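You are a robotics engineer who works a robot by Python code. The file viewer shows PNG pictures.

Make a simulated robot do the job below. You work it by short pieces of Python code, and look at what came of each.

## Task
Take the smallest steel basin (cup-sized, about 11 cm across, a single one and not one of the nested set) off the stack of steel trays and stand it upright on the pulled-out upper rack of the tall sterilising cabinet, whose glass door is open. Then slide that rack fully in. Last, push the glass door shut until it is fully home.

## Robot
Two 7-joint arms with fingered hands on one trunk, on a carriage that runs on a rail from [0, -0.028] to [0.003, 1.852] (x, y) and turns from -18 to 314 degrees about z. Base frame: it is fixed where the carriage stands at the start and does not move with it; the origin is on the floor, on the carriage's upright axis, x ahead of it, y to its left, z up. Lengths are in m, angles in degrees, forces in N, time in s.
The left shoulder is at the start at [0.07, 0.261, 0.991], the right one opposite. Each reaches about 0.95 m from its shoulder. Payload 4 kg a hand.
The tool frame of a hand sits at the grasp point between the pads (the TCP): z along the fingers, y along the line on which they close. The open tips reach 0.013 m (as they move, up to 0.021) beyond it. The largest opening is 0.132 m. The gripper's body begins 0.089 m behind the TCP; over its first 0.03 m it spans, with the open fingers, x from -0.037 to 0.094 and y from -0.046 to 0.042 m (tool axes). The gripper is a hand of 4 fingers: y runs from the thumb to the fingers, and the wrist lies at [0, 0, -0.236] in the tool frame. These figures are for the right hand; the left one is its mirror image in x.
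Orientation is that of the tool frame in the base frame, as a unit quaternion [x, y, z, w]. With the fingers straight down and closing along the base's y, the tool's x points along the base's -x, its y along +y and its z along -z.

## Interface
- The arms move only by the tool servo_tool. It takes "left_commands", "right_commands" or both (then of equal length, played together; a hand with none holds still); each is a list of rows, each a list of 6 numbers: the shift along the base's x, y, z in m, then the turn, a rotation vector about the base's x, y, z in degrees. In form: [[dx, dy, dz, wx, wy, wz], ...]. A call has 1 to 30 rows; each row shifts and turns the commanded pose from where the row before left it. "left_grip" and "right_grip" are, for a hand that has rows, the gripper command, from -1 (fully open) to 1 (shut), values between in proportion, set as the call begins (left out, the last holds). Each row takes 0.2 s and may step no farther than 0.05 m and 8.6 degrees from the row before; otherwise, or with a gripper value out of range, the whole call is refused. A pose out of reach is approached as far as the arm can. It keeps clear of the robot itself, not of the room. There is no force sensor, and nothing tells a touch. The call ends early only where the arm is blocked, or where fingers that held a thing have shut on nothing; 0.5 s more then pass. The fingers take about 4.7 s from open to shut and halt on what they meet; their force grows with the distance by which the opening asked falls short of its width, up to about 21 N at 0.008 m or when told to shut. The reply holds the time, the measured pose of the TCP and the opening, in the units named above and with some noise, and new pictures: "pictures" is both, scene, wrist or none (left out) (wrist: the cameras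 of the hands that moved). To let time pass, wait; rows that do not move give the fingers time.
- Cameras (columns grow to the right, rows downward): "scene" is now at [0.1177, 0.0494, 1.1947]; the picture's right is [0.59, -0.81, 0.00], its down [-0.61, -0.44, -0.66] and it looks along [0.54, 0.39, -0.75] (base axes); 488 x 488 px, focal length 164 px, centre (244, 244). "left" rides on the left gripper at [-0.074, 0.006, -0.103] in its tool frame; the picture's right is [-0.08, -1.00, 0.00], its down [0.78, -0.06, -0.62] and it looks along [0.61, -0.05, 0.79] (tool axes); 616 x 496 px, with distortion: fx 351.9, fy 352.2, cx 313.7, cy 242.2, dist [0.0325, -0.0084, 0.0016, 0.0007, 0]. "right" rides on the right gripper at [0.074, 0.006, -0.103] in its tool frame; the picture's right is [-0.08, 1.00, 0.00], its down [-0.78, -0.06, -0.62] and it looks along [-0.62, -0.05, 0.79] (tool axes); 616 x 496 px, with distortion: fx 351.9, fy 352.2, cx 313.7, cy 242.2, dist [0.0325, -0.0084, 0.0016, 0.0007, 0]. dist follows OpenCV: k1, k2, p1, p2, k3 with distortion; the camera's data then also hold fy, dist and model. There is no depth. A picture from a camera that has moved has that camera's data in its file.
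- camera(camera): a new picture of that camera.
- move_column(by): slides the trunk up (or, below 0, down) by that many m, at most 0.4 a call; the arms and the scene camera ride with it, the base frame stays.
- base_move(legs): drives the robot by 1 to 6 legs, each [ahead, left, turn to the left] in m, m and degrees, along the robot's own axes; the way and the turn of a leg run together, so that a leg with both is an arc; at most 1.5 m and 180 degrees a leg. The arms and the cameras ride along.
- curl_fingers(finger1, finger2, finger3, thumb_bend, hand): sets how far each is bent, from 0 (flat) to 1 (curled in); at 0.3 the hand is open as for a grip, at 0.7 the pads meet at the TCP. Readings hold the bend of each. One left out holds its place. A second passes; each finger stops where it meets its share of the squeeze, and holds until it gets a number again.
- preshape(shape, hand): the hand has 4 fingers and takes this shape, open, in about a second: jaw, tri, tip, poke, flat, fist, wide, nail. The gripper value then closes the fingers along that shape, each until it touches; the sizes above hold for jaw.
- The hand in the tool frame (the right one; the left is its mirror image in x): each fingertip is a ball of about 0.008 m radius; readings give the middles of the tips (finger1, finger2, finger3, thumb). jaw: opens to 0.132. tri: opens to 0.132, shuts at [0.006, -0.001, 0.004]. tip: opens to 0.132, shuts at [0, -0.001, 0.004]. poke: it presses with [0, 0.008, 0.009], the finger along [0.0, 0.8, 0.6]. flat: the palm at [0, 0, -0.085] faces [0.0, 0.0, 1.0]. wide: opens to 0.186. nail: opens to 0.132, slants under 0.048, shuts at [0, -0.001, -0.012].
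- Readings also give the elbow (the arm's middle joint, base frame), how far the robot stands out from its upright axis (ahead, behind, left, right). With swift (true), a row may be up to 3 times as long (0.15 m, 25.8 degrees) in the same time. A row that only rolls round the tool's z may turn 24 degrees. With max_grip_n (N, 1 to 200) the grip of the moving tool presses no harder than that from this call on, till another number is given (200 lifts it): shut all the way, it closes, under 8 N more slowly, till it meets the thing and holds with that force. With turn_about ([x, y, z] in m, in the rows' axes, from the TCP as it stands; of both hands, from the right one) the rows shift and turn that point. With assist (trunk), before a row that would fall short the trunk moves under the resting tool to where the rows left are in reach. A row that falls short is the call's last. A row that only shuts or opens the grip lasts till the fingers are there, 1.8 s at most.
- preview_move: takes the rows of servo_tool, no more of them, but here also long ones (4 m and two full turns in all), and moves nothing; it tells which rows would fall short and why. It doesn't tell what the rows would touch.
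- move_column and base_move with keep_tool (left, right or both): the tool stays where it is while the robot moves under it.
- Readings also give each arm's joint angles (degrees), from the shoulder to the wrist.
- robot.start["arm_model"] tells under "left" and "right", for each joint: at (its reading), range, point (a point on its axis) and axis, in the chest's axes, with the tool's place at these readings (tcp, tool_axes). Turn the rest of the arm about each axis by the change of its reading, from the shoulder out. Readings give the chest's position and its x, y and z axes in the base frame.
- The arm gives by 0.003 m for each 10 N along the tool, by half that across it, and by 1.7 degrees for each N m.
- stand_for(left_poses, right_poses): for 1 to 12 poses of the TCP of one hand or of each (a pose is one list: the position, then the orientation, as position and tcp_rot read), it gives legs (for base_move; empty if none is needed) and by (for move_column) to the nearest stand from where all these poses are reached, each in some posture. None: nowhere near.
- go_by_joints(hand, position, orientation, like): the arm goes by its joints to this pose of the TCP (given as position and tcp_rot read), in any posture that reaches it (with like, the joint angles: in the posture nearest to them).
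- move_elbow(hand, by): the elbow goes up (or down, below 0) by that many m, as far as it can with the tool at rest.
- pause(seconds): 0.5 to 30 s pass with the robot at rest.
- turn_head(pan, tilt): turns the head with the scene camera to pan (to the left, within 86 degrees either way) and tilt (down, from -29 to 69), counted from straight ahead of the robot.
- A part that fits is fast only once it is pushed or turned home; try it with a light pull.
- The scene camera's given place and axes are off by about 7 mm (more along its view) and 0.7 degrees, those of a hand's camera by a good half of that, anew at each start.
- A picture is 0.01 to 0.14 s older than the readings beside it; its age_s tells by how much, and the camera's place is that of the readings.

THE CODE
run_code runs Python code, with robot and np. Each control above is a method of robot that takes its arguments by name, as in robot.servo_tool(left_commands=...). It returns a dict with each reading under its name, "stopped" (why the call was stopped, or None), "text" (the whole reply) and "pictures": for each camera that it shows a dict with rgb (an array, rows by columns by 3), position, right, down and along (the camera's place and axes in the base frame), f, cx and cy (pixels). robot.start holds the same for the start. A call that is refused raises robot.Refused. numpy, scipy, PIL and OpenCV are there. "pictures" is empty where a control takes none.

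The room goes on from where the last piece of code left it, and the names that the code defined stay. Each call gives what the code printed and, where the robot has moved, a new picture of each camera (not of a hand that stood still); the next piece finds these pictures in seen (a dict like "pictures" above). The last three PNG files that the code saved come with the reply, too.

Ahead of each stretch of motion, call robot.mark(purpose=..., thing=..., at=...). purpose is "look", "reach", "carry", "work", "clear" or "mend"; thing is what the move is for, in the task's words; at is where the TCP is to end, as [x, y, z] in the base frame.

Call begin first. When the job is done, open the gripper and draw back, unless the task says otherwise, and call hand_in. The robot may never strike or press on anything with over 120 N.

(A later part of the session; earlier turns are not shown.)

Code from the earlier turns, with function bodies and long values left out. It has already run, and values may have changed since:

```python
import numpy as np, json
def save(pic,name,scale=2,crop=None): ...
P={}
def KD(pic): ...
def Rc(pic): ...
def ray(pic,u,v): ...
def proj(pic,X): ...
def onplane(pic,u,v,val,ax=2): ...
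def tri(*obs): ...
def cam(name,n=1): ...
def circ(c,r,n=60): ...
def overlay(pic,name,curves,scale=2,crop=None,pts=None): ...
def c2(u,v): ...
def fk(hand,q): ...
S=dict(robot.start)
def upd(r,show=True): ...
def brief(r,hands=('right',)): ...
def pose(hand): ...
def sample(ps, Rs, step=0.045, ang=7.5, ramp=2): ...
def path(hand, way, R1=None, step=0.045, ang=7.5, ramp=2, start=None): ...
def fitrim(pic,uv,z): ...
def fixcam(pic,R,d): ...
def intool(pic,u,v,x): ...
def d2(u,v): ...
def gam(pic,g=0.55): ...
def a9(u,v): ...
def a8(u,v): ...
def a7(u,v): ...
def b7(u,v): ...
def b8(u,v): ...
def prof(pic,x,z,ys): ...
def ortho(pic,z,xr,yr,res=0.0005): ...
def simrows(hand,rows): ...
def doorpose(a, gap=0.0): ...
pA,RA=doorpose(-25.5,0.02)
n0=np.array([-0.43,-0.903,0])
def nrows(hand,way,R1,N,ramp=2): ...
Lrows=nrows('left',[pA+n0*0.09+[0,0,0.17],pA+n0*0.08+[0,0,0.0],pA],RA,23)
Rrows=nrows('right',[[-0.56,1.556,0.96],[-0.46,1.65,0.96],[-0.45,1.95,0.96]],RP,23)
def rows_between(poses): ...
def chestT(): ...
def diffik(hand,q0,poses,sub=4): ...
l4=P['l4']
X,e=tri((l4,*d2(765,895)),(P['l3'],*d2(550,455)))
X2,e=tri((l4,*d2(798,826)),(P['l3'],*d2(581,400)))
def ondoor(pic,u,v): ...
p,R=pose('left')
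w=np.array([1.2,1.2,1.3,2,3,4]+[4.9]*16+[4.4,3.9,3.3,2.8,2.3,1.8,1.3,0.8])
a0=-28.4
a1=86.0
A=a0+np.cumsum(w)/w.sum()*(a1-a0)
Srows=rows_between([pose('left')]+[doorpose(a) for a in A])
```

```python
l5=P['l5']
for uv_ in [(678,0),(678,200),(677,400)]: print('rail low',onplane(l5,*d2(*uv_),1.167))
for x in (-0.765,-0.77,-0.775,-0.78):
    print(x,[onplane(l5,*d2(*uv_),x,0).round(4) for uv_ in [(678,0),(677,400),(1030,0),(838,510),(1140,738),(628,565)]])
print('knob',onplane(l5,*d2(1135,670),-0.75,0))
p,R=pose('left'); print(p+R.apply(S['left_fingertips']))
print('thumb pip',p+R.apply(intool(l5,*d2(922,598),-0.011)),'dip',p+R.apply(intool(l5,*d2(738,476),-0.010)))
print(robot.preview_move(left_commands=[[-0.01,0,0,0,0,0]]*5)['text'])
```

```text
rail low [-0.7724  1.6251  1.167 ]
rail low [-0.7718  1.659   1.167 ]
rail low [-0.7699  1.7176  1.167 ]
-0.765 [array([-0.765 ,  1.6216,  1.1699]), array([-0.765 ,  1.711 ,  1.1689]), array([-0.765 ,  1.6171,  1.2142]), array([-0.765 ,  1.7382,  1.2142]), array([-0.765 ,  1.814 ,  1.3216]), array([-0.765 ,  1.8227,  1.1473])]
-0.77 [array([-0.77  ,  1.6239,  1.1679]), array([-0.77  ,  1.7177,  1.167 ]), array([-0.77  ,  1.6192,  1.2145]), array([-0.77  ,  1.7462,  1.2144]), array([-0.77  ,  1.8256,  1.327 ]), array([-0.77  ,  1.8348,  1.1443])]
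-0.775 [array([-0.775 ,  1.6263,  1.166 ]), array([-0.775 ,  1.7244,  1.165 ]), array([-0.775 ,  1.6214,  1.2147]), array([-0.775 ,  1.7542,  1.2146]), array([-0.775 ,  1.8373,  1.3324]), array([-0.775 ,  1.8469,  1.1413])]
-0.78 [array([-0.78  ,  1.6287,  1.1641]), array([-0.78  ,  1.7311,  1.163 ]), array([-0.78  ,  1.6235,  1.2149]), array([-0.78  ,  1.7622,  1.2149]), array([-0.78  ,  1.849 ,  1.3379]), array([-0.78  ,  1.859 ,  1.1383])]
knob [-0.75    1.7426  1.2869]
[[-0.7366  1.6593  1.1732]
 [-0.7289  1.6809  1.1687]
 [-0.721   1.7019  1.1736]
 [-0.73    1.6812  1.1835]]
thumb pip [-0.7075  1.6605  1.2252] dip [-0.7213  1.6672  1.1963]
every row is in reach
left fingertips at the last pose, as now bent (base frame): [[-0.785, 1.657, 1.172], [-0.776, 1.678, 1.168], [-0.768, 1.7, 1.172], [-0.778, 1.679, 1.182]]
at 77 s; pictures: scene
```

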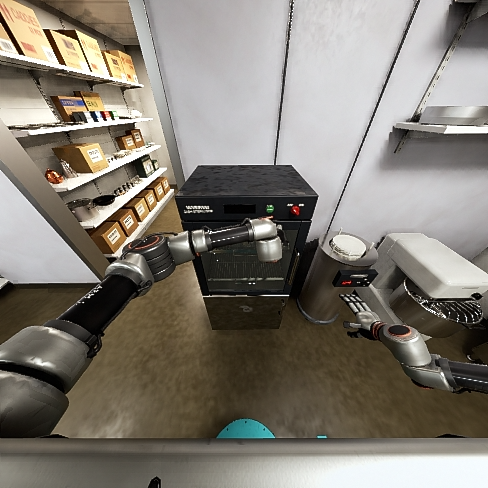

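```python
robot.mark(purpose="work",thing="glass door",at=[-0.759,1.68,1.18])
rows=[[-0.008,0,0.002,0,0,0],[-0.009,0,0.002,0,0,0],[-0.006,0,0,0,0,0],[-0.004,0,0,0,0,0],[-0.0025,0,0,0,0,0],[-0.002,0,0,0,0,0],[-0.002,0,0,0,0,0]]
r=brief(robot.servo_tool(left_commands=rows),('left',))
P['l6']=cam('left',2); save(gam(P['l6'],0.7),'l6.png',2)
P['s16']=cam('scene',4); save(gam(P['s16']),'s16c.png',6,(140,170,340,350))
p,R=pose('left'); print(p+R.apply(S['left_fingertips']))
```

```text
stopped None t 78.4 base [0.0071, 1.5197, 179.0] chest [0.0064, 1.5161, 1.3907] out [0.777, 0.219, 1.756, 0.699]
  left position [-0.7495, 1.6786, 1.1809]
  left tcp_rot [0.686, 0.472, -0.311, -0.457]
  left opening 0.0
  left bend [0.72, 0.7, 0.72, 0.71]
  left fingertips [[-0.0225, 0.0047, 0.0043], [-0.0003, 0.0072, 0.0064], [0.0223, 0.0012, 0.0052], [0.0005, -0.0081, 0.0031]]
  left joint angles [78.5, 1.0, -83.1, 70.8, -161.8, 53.5, 68.5]
  left elbow [-0.4385, 1.2851, 1.3182]
["left joints allow a turn about the tool's z of: [170.0, -110.0]"]
[[-0.7596  1.6584  1.1748]
 [-0.7525  1.6795  1.1718]
 [-0.7455  1.701   1.1779]
 [-0.7549  1.6812  1.1872]]
at 78 s; pictures: scene, left, l6.png, s16c.png
```

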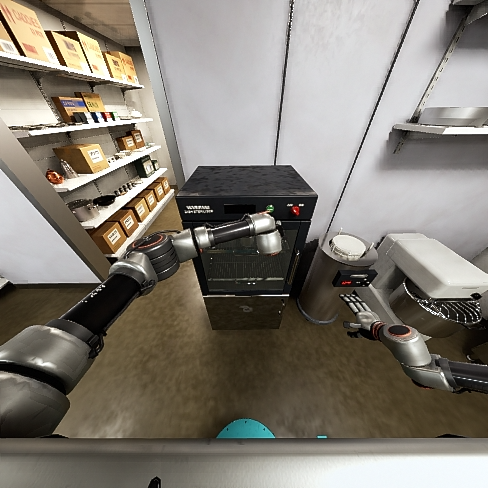

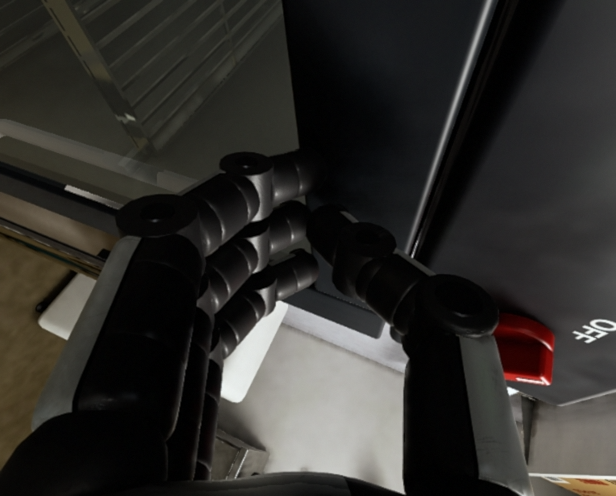

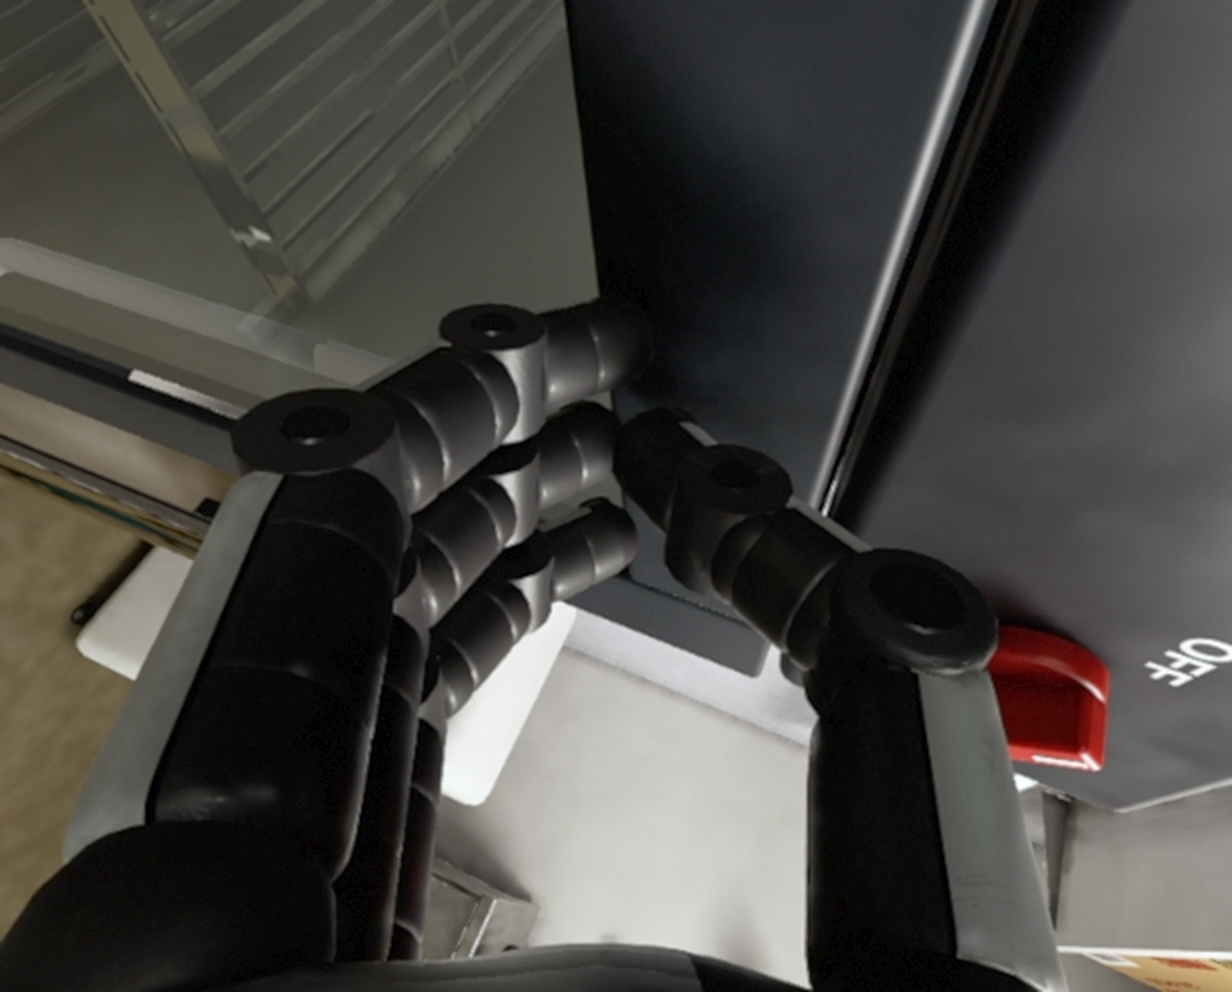

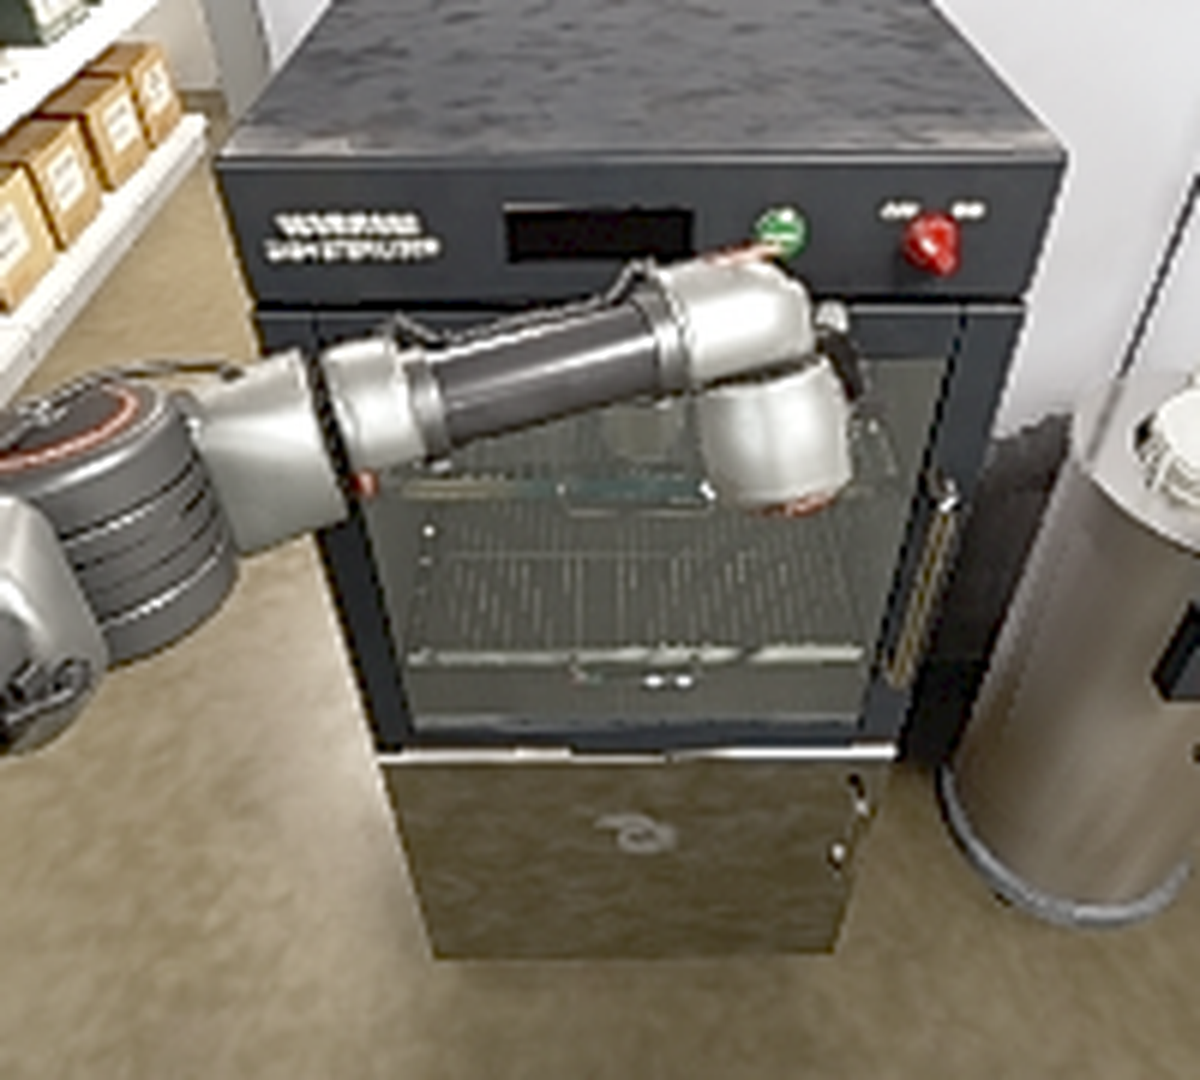

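```python
robot.mark(purpose="clear",thing="glass door",at=[-0.57,1.58,1.12])
rows=path('left',[[-0.65,1.66,1.18],[-0.57,1.58,1.12]],None,step=0.022,ramp=1)
pv=robot.preview_move(left_commands=rows); print(pv['text'])
if 'every row' in pv['text']:
    r=brief(robot.servo_tool(left_commands=rows,left_grip=-1),('left',))
```

```text
every row is in reach
left fingertips at the last pose, as now bent (base frame): [[-0.588, 1.558, 1.113], [-0.581, 1.58, 1.109], [-0.572, 1.601, 1.115], [-0.583, 1.581, 1.125]]
stopped None t 81.1 base [0.007, 1.5198, 179.0] chest [0.0038, 1.5173, 1.3899] out [0.624, 0.218, 1.756, 0.7]
  left position [-0.5775, 1.5782, 1.1198]
  left tcp_rot [0.688, 0.468, -0.311, -0.459]
  left opening 0.1321
  left bend [0.3, 0.3, 0.3, 0.28]
  left fingertips [[-0.0224, 0.0739, 0.0046], [0.0001, 0.0733, 0.005], [0.0233, 0.0739, 0.0049], [0.0004, -0.0761, 0.0033]]
  left joint angles [102.8, 2.0, -124.2, 113.9, -163.8, 75.0, 123.3]
  left elbow [-0.4396, 1.2739, 1.4529]
["left joints allow a turn about the tool's z of: [70.0, -50.0]"]
at 81 s; pictures: scene, left
```

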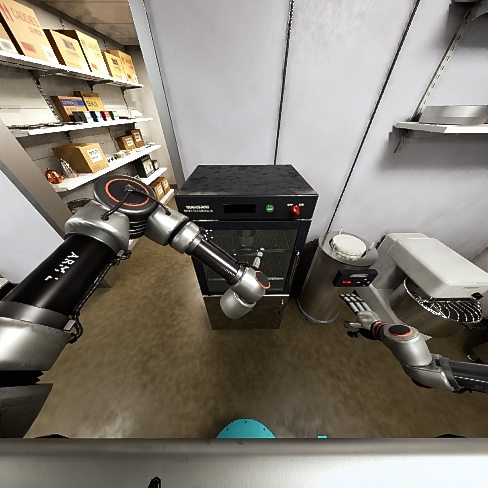

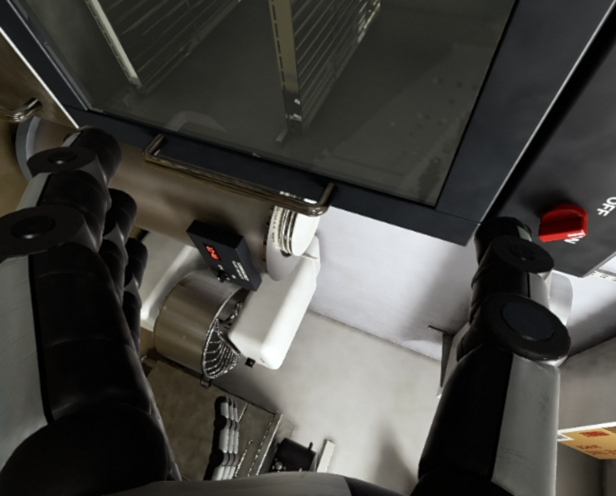

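```python
P['l7']=cam('left',3); P['s17']=cam('scene',5)
save(gam(P['s17']),'s17c.png',7,(165,185,325,320))
overlay(gam(P['l7'],0.7),'l7.png',[np.array([[-0.769,1.5,1.213],[-0.769,1.833,1.213],[-0.769,1.833,0.62],[-0.769,1.5,0.62]])],2)
print('door corner',tri((P['l7'],465,246),(P['l6'],*d2(760,678))),'panel corner',tri((P['l7'],581,278),(P['l6'],*d2(1118,812))))
```

```text
door corner (array([-0.7734,  1.841 ,  1.2122]), [0.0005, 0.0005]) panel corner (array([-0.7743,  1.8389,  1.3314]), [0.0008, 0.0008])
at 81 s; pictures: s17c.png, l7.png
```

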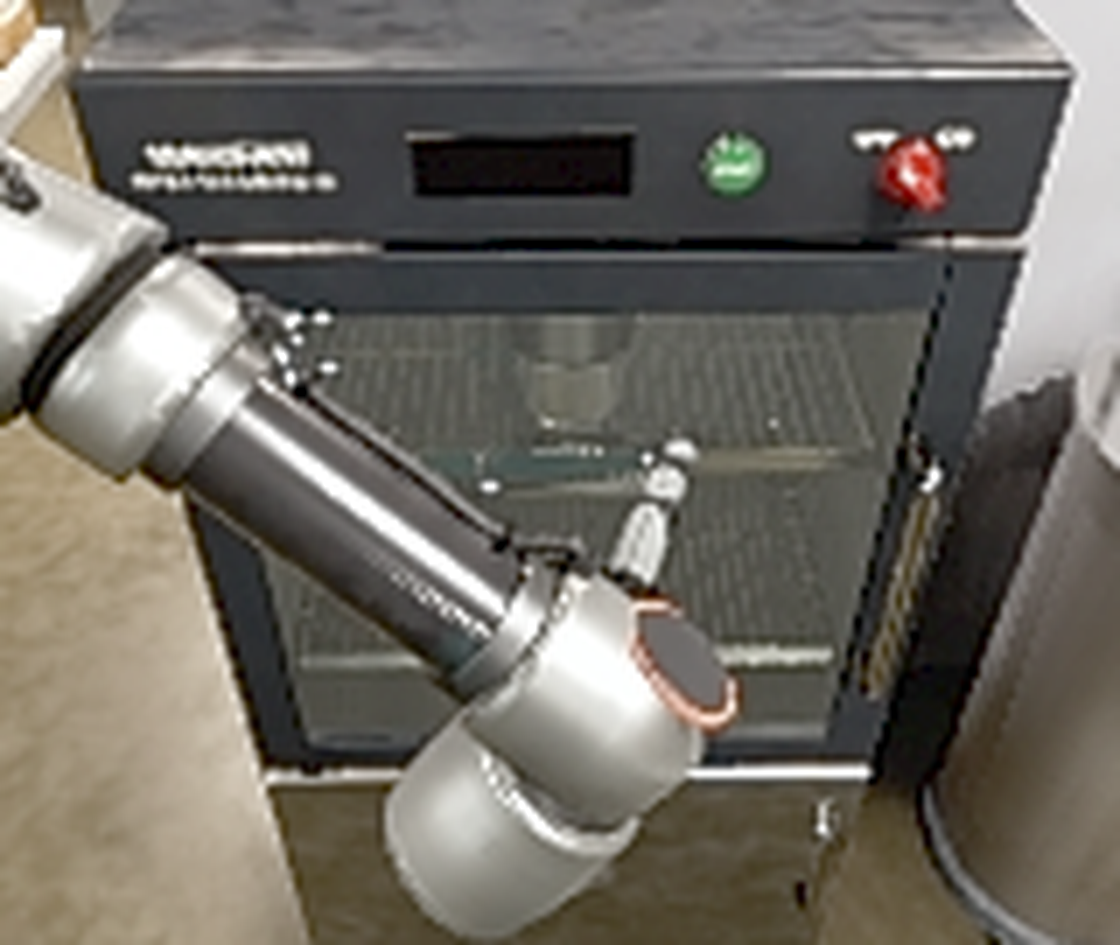

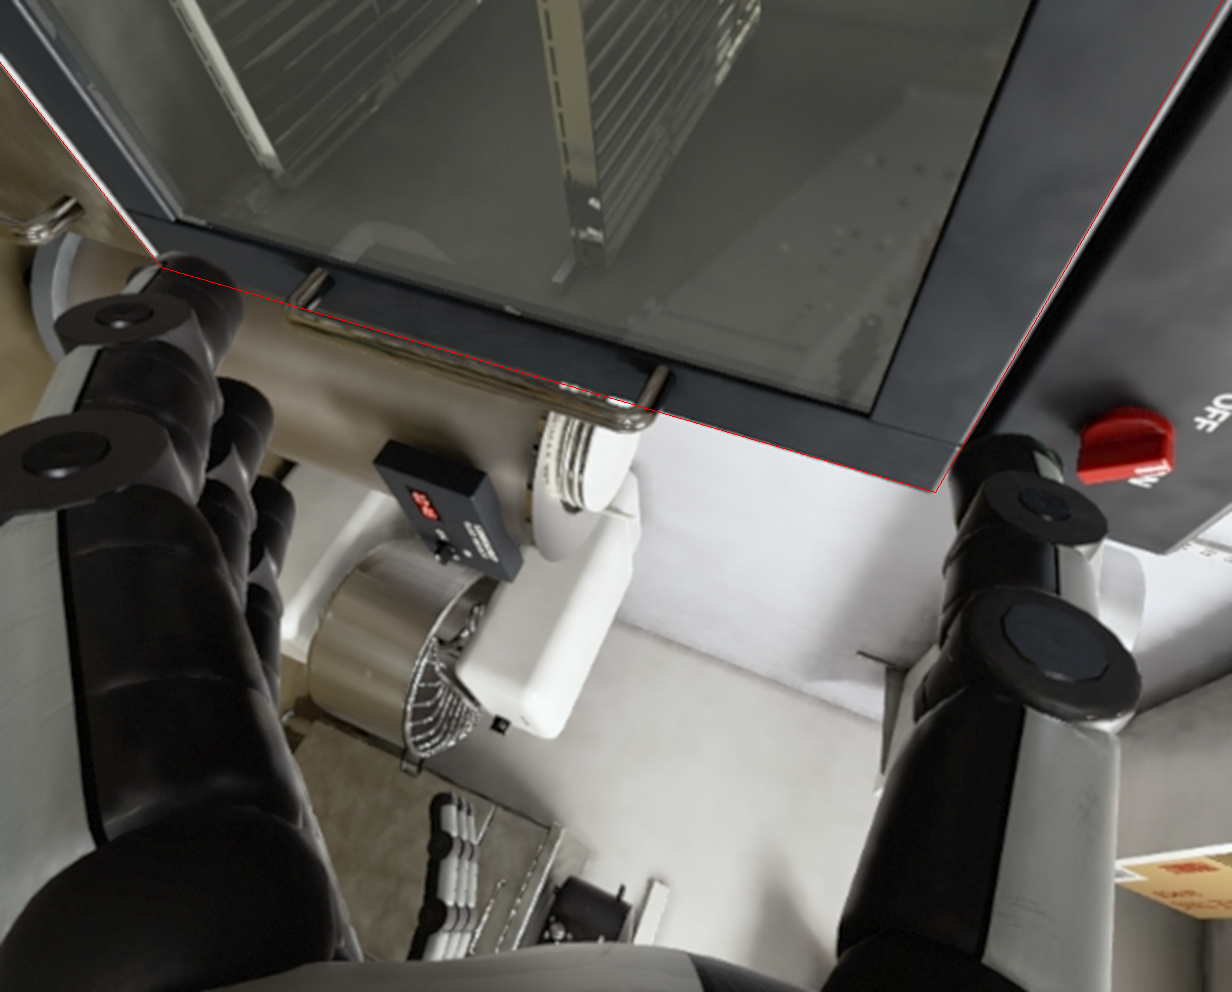

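Request:
hand_in()

```text
Handed in.
```

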